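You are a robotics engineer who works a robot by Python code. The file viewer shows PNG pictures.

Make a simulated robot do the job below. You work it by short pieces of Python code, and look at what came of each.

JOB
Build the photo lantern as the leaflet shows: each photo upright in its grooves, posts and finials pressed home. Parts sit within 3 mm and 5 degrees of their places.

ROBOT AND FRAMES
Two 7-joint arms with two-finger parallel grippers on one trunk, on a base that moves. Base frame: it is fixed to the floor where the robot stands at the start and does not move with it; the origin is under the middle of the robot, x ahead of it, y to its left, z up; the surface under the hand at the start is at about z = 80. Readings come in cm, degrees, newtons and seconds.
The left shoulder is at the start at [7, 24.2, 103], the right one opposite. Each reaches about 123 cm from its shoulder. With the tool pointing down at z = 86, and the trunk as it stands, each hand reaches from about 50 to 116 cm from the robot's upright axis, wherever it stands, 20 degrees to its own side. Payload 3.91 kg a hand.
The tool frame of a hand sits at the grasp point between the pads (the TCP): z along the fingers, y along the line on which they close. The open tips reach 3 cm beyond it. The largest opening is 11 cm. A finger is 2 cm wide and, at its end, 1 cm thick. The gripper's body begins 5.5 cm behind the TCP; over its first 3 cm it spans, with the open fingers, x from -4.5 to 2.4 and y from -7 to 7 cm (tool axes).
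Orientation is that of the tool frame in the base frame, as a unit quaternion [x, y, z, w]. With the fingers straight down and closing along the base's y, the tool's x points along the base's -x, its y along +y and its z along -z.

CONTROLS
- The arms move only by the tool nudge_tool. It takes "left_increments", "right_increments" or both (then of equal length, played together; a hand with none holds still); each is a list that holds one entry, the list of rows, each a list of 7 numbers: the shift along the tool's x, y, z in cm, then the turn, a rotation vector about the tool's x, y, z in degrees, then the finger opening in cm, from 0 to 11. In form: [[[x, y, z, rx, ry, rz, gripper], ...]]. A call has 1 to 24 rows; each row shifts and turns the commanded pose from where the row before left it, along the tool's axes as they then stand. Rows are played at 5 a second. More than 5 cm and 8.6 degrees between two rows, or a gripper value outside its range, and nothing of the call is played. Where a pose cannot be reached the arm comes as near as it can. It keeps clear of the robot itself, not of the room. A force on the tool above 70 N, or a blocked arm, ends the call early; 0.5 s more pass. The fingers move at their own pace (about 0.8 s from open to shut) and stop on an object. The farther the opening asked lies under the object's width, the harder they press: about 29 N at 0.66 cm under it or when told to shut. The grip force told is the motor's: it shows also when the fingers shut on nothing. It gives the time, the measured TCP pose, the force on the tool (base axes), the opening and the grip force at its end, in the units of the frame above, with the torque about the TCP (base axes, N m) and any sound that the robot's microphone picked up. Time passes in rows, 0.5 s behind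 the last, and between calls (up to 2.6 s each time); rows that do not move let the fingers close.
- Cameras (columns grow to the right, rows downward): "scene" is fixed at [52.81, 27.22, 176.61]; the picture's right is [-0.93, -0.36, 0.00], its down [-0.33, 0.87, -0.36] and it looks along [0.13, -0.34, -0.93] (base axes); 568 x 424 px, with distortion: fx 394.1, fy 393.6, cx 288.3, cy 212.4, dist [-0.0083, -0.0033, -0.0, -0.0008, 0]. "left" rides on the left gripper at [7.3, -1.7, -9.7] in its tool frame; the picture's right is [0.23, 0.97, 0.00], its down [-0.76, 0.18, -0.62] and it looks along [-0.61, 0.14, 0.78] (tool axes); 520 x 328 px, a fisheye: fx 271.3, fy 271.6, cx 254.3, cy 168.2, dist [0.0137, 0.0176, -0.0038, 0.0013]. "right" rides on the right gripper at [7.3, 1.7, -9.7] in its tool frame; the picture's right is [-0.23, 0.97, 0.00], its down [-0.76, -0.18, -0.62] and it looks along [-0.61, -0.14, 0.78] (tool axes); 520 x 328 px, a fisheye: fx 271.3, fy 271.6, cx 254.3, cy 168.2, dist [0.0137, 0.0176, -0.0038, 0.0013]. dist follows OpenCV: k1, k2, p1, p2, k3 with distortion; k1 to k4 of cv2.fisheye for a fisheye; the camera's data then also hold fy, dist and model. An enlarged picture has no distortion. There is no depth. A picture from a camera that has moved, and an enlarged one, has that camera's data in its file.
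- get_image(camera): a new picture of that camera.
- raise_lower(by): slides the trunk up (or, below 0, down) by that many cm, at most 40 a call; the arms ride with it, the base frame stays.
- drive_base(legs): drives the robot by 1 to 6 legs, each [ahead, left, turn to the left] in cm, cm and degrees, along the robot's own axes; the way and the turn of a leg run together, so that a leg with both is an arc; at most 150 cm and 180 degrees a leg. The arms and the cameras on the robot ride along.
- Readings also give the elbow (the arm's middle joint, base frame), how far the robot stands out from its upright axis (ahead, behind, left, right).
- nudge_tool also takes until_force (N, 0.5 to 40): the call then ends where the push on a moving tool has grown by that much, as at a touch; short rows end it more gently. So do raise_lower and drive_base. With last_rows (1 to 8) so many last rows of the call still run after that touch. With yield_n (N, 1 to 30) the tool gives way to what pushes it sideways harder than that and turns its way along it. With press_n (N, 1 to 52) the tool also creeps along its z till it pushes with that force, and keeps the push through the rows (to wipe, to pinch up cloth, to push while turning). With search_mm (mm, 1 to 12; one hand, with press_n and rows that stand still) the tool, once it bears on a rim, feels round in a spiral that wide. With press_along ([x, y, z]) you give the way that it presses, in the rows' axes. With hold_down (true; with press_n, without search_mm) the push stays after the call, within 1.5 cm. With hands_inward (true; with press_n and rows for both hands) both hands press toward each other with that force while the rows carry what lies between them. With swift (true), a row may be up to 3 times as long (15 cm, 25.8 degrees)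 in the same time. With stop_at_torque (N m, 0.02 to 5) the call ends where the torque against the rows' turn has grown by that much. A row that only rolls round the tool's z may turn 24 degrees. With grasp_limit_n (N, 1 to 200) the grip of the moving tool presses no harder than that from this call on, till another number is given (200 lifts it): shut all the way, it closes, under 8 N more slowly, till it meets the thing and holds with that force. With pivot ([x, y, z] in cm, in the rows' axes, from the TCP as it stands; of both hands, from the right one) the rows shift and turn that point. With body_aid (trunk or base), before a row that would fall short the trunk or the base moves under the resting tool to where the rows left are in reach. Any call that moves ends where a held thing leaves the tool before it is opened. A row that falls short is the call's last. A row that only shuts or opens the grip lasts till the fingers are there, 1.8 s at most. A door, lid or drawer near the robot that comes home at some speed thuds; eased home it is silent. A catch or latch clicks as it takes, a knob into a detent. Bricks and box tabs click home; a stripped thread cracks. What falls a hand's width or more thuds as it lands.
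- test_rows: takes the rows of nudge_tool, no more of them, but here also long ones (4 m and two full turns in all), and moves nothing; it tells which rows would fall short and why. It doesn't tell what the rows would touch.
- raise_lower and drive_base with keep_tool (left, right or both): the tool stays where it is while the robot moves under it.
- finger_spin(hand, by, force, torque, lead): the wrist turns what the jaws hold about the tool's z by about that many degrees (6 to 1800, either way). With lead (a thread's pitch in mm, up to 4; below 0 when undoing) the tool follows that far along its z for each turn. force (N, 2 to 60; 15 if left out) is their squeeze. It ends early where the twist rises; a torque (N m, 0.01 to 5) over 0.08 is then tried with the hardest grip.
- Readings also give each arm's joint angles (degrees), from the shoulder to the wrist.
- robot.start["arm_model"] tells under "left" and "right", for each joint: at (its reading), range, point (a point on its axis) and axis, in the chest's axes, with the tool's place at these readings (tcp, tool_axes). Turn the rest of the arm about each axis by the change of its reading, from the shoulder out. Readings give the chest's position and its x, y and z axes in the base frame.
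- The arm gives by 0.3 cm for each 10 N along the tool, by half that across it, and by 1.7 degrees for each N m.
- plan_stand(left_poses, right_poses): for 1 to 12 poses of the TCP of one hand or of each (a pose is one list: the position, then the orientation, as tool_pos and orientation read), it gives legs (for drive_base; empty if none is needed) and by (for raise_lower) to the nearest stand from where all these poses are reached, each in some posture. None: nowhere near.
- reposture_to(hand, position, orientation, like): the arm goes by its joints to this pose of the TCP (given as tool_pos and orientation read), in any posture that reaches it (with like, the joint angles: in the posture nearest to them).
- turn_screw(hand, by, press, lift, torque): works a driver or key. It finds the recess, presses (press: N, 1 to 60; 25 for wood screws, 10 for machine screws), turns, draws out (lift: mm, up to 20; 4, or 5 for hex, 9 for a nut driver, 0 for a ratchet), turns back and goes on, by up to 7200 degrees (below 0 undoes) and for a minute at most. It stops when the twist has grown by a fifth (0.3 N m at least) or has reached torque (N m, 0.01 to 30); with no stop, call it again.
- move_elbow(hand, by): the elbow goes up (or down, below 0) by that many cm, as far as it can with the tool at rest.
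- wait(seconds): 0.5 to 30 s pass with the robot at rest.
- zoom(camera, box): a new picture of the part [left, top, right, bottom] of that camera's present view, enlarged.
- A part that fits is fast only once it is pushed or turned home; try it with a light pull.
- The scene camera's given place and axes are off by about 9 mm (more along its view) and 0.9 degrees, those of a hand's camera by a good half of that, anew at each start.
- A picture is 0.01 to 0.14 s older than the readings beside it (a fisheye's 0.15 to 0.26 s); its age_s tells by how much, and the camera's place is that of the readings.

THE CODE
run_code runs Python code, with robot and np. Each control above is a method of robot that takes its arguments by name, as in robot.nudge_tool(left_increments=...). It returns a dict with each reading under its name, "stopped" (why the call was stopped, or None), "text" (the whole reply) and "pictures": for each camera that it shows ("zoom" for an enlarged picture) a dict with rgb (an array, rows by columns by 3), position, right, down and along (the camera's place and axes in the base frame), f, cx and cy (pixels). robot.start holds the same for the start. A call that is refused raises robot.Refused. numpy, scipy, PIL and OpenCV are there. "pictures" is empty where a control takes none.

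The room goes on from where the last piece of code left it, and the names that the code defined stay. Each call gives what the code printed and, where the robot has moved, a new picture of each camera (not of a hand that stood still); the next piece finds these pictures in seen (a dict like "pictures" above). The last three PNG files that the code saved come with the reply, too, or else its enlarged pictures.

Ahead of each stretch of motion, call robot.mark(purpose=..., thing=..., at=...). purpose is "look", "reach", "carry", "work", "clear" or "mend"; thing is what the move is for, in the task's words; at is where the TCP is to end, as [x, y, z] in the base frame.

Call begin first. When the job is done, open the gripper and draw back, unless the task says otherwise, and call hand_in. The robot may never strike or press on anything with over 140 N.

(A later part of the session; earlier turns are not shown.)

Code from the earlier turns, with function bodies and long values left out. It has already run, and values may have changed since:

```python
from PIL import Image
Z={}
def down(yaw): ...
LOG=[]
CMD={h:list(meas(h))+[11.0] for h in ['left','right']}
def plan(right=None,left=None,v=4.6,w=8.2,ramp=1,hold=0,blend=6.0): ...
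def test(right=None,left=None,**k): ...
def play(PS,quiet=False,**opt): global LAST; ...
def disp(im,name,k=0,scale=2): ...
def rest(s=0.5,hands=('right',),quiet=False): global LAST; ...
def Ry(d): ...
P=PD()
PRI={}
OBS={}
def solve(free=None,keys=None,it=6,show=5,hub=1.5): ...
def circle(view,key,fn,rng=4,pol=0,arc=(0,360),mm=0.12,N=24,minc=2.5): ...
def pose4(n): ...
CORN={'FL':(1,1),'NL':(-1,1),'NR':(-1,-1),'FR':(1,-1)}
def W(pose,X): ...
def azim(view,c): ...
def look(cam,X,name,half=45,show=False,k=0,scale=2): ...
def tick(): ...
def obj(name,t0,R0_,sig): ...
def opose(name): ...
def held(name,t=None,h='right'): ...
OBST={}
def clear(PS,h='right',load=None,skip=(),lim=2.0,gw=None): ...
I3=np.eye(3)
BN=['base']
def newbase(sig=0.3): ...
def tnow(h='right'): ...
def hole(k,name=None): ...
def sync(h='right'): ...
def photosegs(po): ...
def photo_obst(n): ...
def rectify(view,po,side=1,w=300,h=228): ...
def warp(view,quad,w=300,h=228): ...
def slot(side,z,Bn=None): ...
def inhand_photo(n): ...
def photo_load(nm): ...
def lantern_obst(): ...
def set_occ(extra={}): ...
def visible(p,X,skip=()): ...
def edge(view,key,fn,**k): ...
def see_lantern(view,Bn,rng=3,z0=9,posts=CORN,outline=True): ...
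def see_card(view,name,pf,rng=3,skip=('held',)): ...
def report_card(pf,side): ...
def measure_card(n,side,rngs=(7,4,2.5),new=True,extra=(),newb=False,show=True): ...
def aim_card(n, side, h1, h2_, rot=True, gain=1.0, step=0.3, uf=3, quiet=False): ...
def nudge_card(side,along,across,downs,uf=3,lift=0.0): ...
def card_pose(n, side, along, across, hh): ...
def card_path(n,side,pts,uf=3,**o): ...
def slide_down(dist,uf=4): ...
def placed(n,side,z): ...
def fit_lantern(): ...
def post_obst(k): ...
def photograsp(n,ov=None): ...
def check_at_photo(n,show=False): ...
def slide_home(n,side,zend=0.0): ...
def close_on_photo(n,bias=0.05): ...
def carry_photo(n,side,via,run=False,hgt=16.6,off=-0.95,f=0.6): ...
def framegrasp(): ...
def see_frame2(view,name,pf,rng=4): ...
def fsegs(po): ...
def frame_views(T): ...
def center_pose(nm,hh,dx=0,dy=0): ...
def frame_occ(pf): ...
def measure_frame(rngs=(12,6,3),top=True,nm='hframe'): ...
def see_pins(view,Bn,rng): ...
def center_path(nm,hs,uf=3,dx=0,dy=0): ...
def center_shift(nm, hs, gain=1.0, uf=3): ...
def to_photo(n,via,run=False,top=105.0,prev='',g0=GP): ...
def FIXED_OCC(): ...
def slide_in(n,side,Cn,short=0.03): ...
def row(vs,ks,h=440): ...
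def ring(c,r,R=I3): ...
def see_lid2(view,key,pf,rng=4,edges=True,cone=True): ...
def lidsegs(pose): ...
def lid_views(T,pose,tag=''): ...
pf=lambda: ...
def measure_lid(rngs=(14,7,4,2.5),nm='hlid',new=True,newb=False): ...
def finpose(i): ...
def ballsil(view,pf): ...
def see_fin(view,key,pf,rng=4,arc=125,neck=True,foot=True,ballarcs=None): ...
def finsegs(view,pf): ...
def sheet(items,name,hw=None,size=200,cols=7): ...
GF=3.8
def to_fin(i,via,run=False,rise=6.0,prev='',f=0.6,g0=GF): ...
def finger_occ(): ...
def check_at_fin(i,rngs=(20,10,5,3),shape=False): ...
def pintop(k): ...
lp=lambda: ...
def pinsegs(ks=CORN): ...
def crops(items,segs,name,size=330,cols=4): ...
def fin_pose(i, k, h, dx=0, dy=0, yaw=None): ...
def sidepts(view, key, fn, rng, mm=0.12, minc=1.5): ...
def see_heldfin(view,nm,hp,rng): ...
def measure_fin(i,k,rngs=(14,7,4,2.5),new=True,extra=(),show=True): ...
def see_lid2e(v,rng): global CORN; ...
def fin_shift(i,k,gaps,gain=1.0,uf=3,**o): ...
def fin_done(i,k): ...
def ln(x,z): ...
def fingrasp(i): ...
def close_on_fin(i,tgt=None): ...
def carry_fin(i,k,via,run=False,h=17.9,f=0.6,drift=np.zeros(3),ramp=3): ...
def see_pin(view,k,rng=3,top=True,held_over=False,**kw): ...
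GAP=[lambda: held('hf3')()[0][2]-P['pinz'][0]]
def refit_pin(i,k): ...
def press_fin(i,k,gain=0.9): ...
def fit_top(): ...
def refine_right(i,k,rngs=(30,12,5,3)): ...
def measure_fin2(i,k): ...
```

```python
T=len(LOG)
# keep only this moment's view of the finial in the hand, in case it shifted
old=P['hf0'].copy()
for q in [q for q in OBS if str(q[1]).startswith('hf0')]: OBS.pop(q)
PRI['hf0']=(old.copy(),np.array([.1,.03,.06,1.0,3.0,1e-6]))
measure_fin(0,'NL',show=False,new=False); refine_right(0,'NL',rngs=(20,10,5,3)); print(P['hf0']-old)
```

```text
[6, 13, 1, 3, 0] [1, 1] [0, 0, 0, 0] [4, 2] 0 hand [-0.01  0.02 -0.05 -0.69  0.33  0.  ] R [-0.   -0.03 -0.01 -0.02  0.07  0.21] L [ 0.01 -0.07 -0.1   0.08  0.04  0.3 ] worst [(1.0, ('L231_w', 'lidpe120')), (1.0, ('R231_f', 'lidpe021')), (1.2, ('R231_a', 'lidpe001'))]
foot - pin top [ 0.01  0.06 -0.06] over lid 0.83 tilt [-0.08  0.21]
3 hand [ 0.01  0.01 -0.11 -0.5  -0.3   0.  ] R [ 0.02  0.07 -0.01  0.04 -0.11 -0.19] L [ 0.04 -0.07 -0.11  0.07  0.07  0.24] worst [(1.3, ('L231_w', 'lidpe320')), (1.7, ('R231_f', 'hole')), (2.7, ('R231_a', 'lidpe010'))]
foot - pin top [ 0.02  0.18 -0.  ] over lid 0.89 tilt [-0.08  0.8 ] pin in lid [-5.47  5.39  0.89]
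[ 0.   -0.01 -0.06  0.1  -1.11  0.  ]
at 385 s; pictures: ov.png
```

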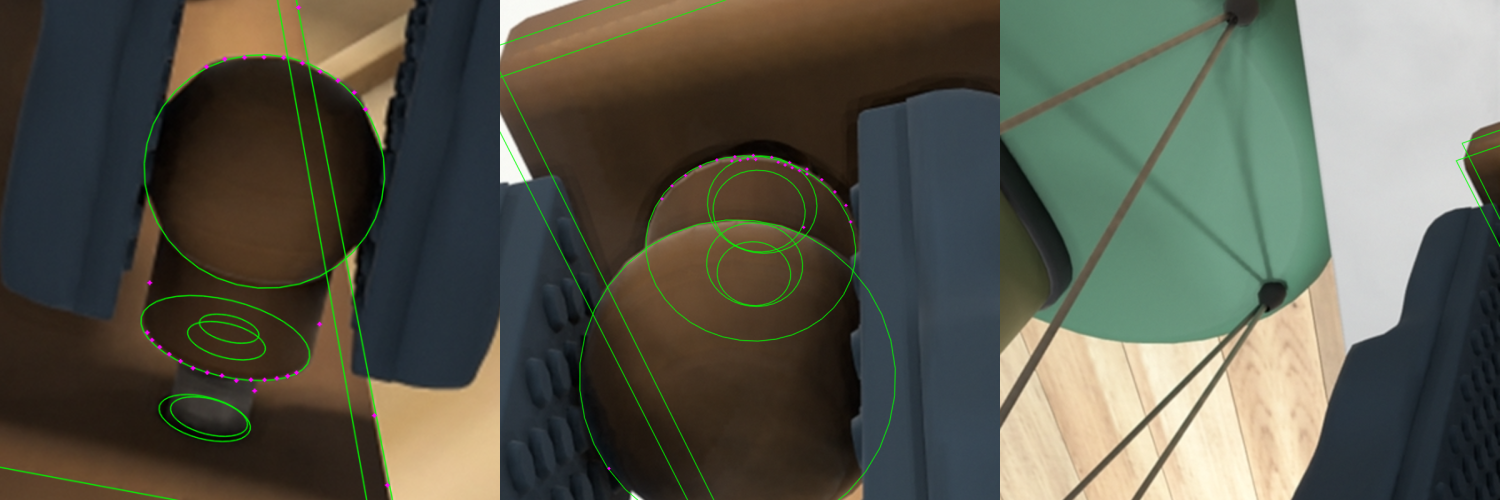

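```python
T=len(LOG); vl,vr='L%d_f'%T,'R%d_f'%T
for q in [q for q in OBS if q[0] in Z and Z[q[0]]['t']==T]: OBS.pop(q)
P['hf0'][:]=old; P[tnow()][:]=0; P[tnow('left')][:]=P['d_left229']; P['pinNL'][:]=PRI['pinNL'][0]
measure_fin(0,'NL',show=False,new=False,rngs=(7,4,2.5)); OBS.pop((vr,'PNLs1'),None); OBS.pop((vr,'PNLs-1'),None)
a=azim(vr,pintop('NL')); hp=held('hf0')
for rng in (5,3):
    print(circle(vr,'hole',lambda:(W(lp(),np.r_[np.array(CORN['NL'])*P['S'][0],0]),P['lr'][0],I3),rng,pol=1,arc=(a-35,a+40),N=12,mm=0.15,minc=1.0))
    res=solve(free=['hf0','pinNL',tnow(),tnow('left')],keys=[q for q in OBS if q[0] in Z and Z[q[0]]['t']==T],show=3)
print('foot - pin top',hp()[0]-pintop('NL'),'tilt',np.degrees(hp()[1][:2,2]),P['hf0']-old,P[tnow()],P[tnow('left')],lp()[1].T@(pintop('NL')-lp()[0]))
def gam(v,g=0.5):
    Z[v+'g']=dict(Z[v]); Z[v+'g']['rgb']=(255*(np.asarray(Z[v]['rgb'])/255.)**g).astype(np.uint8); return v+'g'
crops([(gam(vl),pintop('NL')+[0,0,.2],1.8),(gam(vr),hp()[0],1.6),(gam('R229_f'),hp()[0],1.6)],lambda v:(pinsegs(['NL'])+finsegs(v,hp)[:2]+lidsegs(lp())[:6]) if v[:4]!='R229' else [],'ov',size=500,cols=3)
```

```text
[6, 13, 1, 3, 0] [1, 1] [0, 0, 0, 0] [4, 2] 0 hand [-0.01  0.02 -0.05 -0.69  0.35  0.  ] R [-0.02 -0.03 -0.01 -0.02  0.07  0.2 ] L [-0.01 -0.09 -0.12  0.08  0.04  0.31] worst [(0.9, ('R231_f', 'lidpe021')), (1.2, ('R231_a', 'lidpe001')), (1.6, ('L231_f', 'PNLs-1'))]
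foot - pin top [ 0.01  0.06 -0.07] over lid 0.83 tilt [-0.07  0.19]
True
fit: 31 obs, rms 0.37 worst [(('R231_a', 'lidpe001'), 1.4), (('L231_w', 'lidpe120'), 0.9), (('L231_f', 'lidpe120'), 0.9)]
True
fit: 31 obs, rms 0.36 worst [(('R231_a', 'lidpe001'), 1.2), (('L231_w', 'lidpe120'), 0.9), (('L231_f', 'lidpe120'), 0.8)]
foot - pin top [-0.01  0.04 -0.08] tilt [-0.13 -0.12] [-0.03  0.    0.03 -0.18 -0.15  0.  ] [-0.01 -0.04  0.01 -0.02  0.11  0.26] [ 0.   -0.09 -0.11  0.08  0.06  0.3 ] [-5.48  5.38  0.89]
at 385 s; pictures: ov.png
```

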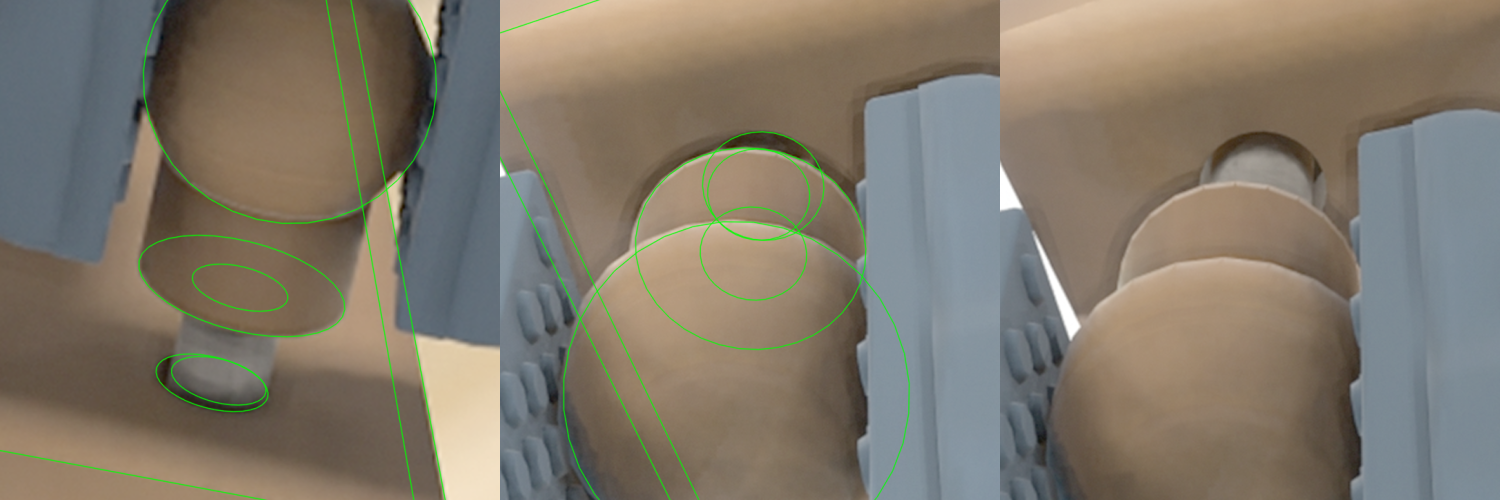

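```python
robot.mark(purpose='mend',thing='finial',at=fin_pose(0,'NL',16.4)[0].tolist())
sync(); p,R,_=CMD['right']
st=[(-0.04,0.03),(-0.07,0.0),(-0.09,-0.05),(-0.10,-0.11),(-0.10,-0.19),(-0.09,-0.3),(-0.07,-0.45),(-0.06,-0.6),(-0.06,-0.75),(-0.06,-0.9),(-0.06,-1.05),(-0.06,-1.2),(-0.06,-1.35),(-0.06,-1.5)]
r=play({'right':[(p+[0.01,dy,dz],R,0.0) for dy,dz in st]},until_force=8); rest(0.6,quiet=True)
tick(); look('left',pintop('NL')+[0,0,.3],'a',27.5,True,k=2,scale=1); print(held('hf0')()[0]-pintop('NL'))
```

```text
t=388.2 r p=[ 62.44  24.24 102.03] dp=[-0.17  0.07  0.64] dr=[ 0.1  -0.03 -0.1 ] F=[-1.1, 0.1, 3.0] T=[0.09, -0.01, -0.02] w=1.85 g=28.9 q=[84, 6, -91, 99, -96, 89, 2] 
STOPPED: stopped in row 13 (right hand): the force on the tool changed by as much as was asked; the commanded pose now lies on the row's line, as far along as the tool got | right joints allow a turn about the tool's z of: [180.0, -170.0] / heard: snap / stopped in row 13 (right hand): the force on the tool changed by as much as was asked; the commanded pose now lies on the row's line, as far along as the tool got
[-0.16  0.05 -0.94]
at 389 s; pictures: scene, right, a.png
```

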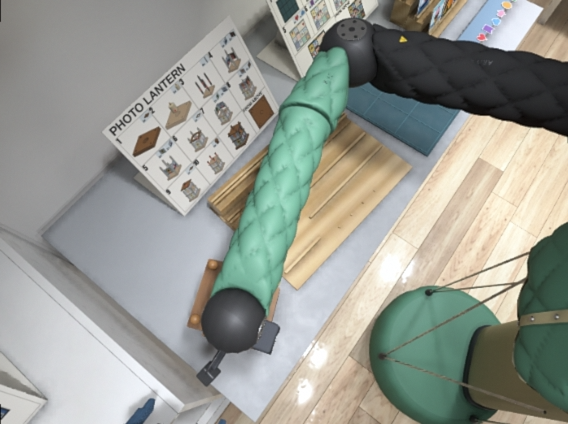

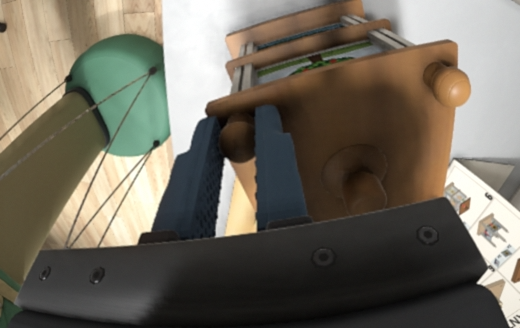

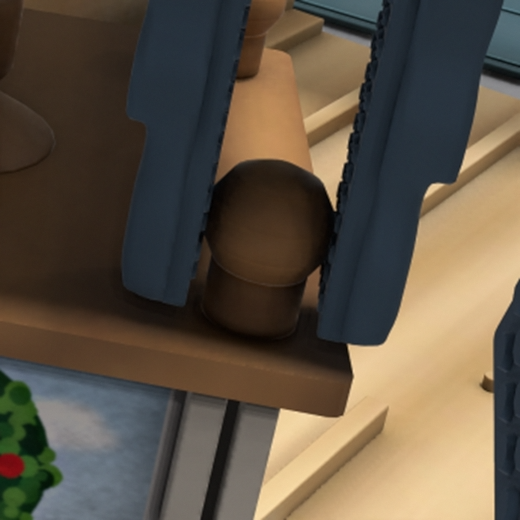

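```python
fin_done(0,'NL')
sync(); sync('left'); p0,Ra=CMD['right'][:2]; pl,Rl=CMD['left'][:2]
Re=down(0)@Ry(0); pe=np.array([50,-3,113.])
wp=[(p0+[0,0,7],Ra,GF,2.5),(pe,Re,8.0)]
wl=[(pl+[-5,2,6],Rl,11)]
PS=plan(right=wp,left=wl,ramp=3,hold=1)
clear(PS,lim=3); clear(PS,h='left',lim=8,skip=('lefthand',)); test(right=wp); test(left=wl); print(OBST['white'],pl)
```

```text
17 rows; near: [(('finger', 'lid'), (0.7, 0)), (('finger', 'fin_NL'), (0.71, 0)), (('finger', 'pinNL'), (1.33, 0)), (('finger', 'in_tree'), (1.34, 0)), (('finger', 'postNL'), (1.61, 0)), (('finger', 'in_balloon'), (2.03, 0)), (('cam', 'lefthand'), (2.11, 0))]
17 rows; near: []
14 rows: every row is in reach
3 rows: every row is in reach
(array([69., 41.,  0.]), array([[ 0.87,  0.5 ,  0.  ],
       [-0.5 ,  0.87,  0.  ],
       [ 0.  ,  0.  ,  1.  ]]), array([0., 0., 0.]), array([60., 80., 94.])) [ 66.18  41.23 108.46]
at 389 s; pictures: scene
```

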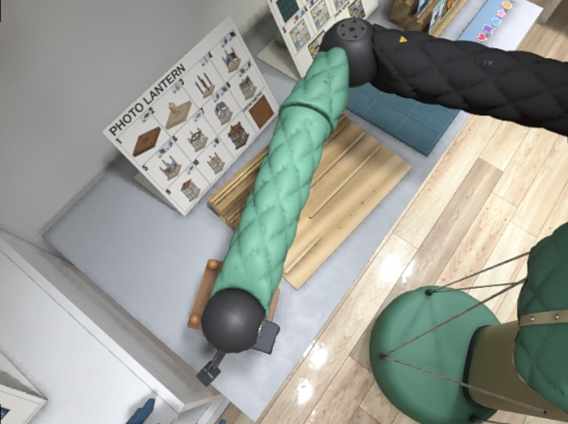

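```python
robot.mark(purpose='clear',thing='finial',at=pe.tolist())
play({'right':[(p0,Ra,GF)]},quiet=True)
PS=plan(right=wp,left=wl,ramp=3,hold=1); play(PS); rest(1.0,hands=('right','left'),quiet=True); tick(); T=len(LOG)
c0=pose4(BN[-1])[0]
look('right',c0+[0,0,9],'R%d_w'%T,75); look('left',c0+[0,0,9],'L%d_w'%T,70); look('scene',c0+[0,0,10],'S%d_w'%T,66)
Image.fromarray(row(['R%d_w'%T,'L%d_w'%T],[0,2],780)).save('a.png'); disp(Z['S%d_w'%T]['rgb'],'b',0,2)
```

```text
t=393.2 r p=[ 50.25  -3.11 113.11] dp=[ 0.25 -0.11  0.11] dr=[-0.11  0.    0.23] F=[0.3, 0.3, -0.5] T=[-0.02, 0.0, 0.01] w=7.99 g=0.1 q=[89, 36, -83, 134, -86, 95, -82] l p=[ 61.24  43.15 114.37] dp=[ 0.06 -0.08 -0.09] dr=[0. 0. 0.] F=[-0.3, -0.1, -0.4] T=[-0.02, -0.04, 0.0] w=10.97 g=0.2 q=[75, 84, -70, 119, 113, -75, -50]  | left joints allow a turn about the tool's z of: [120.0, -220.0] / right joints allow a turn about the tool's z of: [250.0, -90.0]
at 394 s; pictures: scene, right, left, a.png, b.png
```

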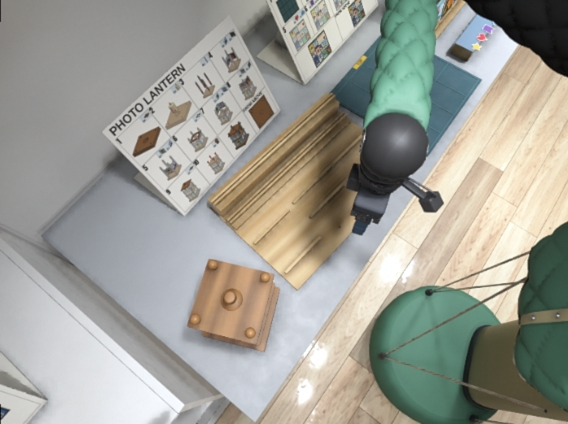

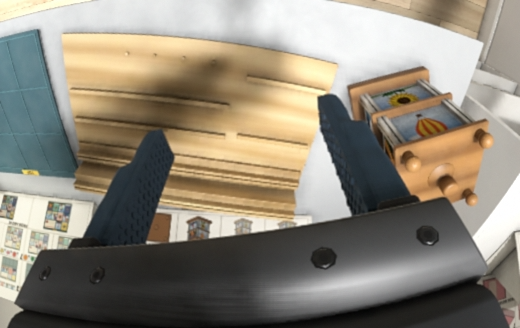

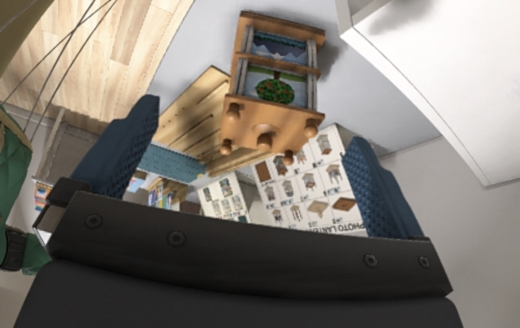

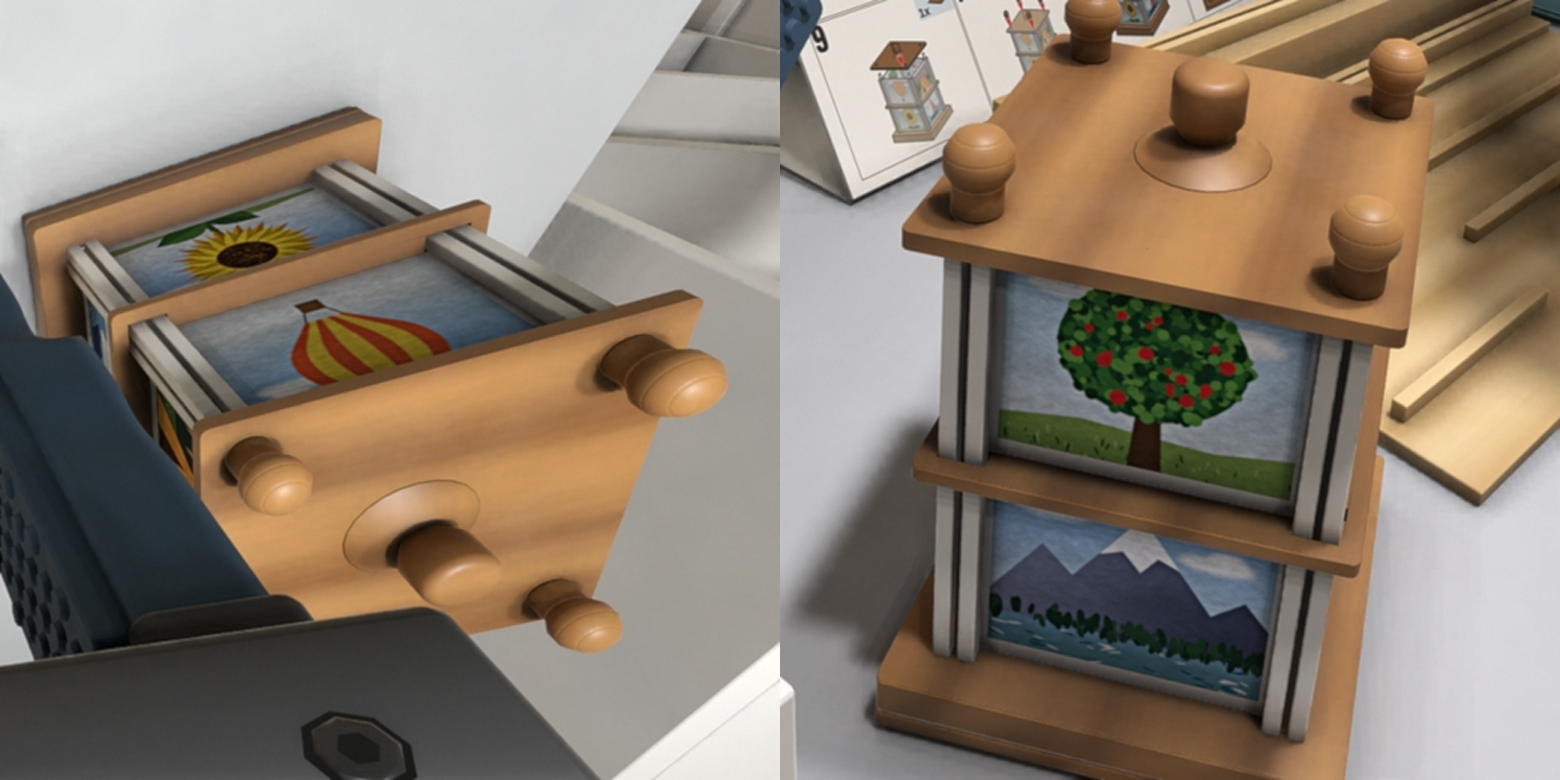

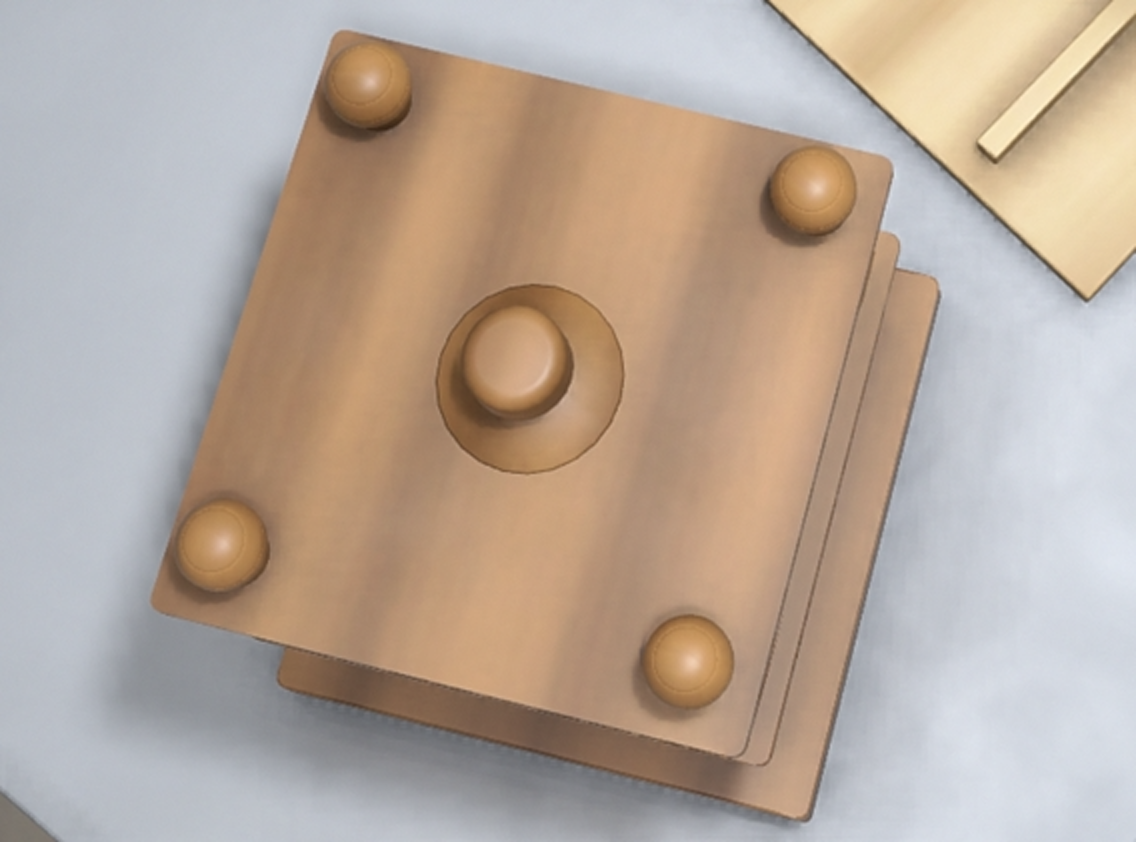

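```python
T=len(LOG); Bn=newbase(0.2); vs=['R%d_w'%T,'L%d_w'%T,'S%d_w'%T]
for k in CORN:
    for cam in ('left','right'):
        v='%s%d_%s'%(cam[0].upper(),T,k); look(cam,pintop(k),v,28); vs.append(v)
PRI['lidp']=(P['lidp'].copy(),np.array([.3,.3,.2,1]))
for k in CORN: obj('F'+k,np.r_[P['pin'+k],P['lidp'][2]],I3,[.3,.3,.3,3,3,1e-6])
for rng in (7,4,2.5):
    oc={'held':(*lp(),[-7,-7,-.62],[7,7,0]),'knob':(*lp(),[-1.3,-1.3,0],[1.3,1.3,3.1])}
    for kk in CORN: oc['f'+kk]=(*opose('F'+kk),[-1,-1,0],[1,1,2.7])
    set_occ(oc)
    for v in vs[:3]: see_lid2e(v,rng); see_lantern(v,Bn,rng,z0=9)
    for k in CORN:
        for v in ('S%d_w'%T,'L%d_%s'%(T,k),'R%d_%s'%(T,k)):
            if v[0]=='R' and k=='FR': continue
            see_fin(v,'F'+k,lambda k=k:opose('F'+k),rng,arc=105,foot=v[0]!='S')
    res=solve(free=[Bn,'lidp',tnow(),tnow('left')]+['F'+k for k in CORN],keys=[q for q in OBS if q==('link',Bn) or q[0] in vs],show=None)
tb,Rb=pose4(Bn); print('base',P[Bn],'lid in base',Rb.T@(lp()[0]-tb),P['lidp'][3]-P[Bn][3])
for k in CORN:
    t,R=opose('F'+k); print(k,'off post axis',(t-hole(k))[:2],'foot over lid %.2f'%(t[2]-P['lidp'][2]),'tilt %.1f'%np.degrees(np.arccos(R[2,2])))
crops([('L%d_%s'%(T,k),opose('F'+k)[0]+[0,0,1],2.4) for k in CORN],lambda v:finsegs(v,lambda:opose('F'+v[-2:]))[:2],'a')
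```

```text
base [68.69 19.45 82.2   7.99] lid in base [ 0.04  0.04 16.42] -0.22676595998665228
FL off post axis [0.03 0.01] foot over lid 0.03 tilt 1.3
NL off post axis [ 0.01 -0.03] foot over lid 0.02 tilt 1.0
NR off post axis [-0.04 -0.  ] foot over lid 0.02 tilt 0.9
FR off post axis [ 0.05 -0.17] foot over lid -0.05 tilt 1.0
at 394 s; pictures: a.png
```

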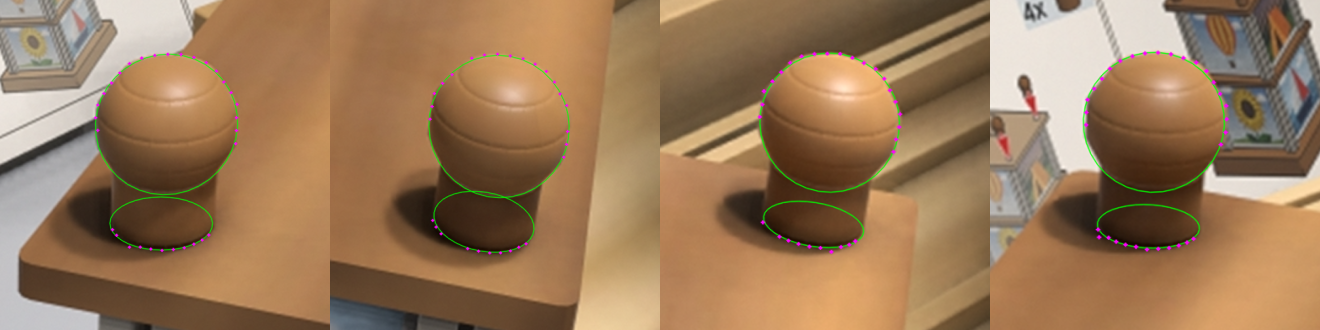

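Request:
hand_in()

```text
Handed in.
```

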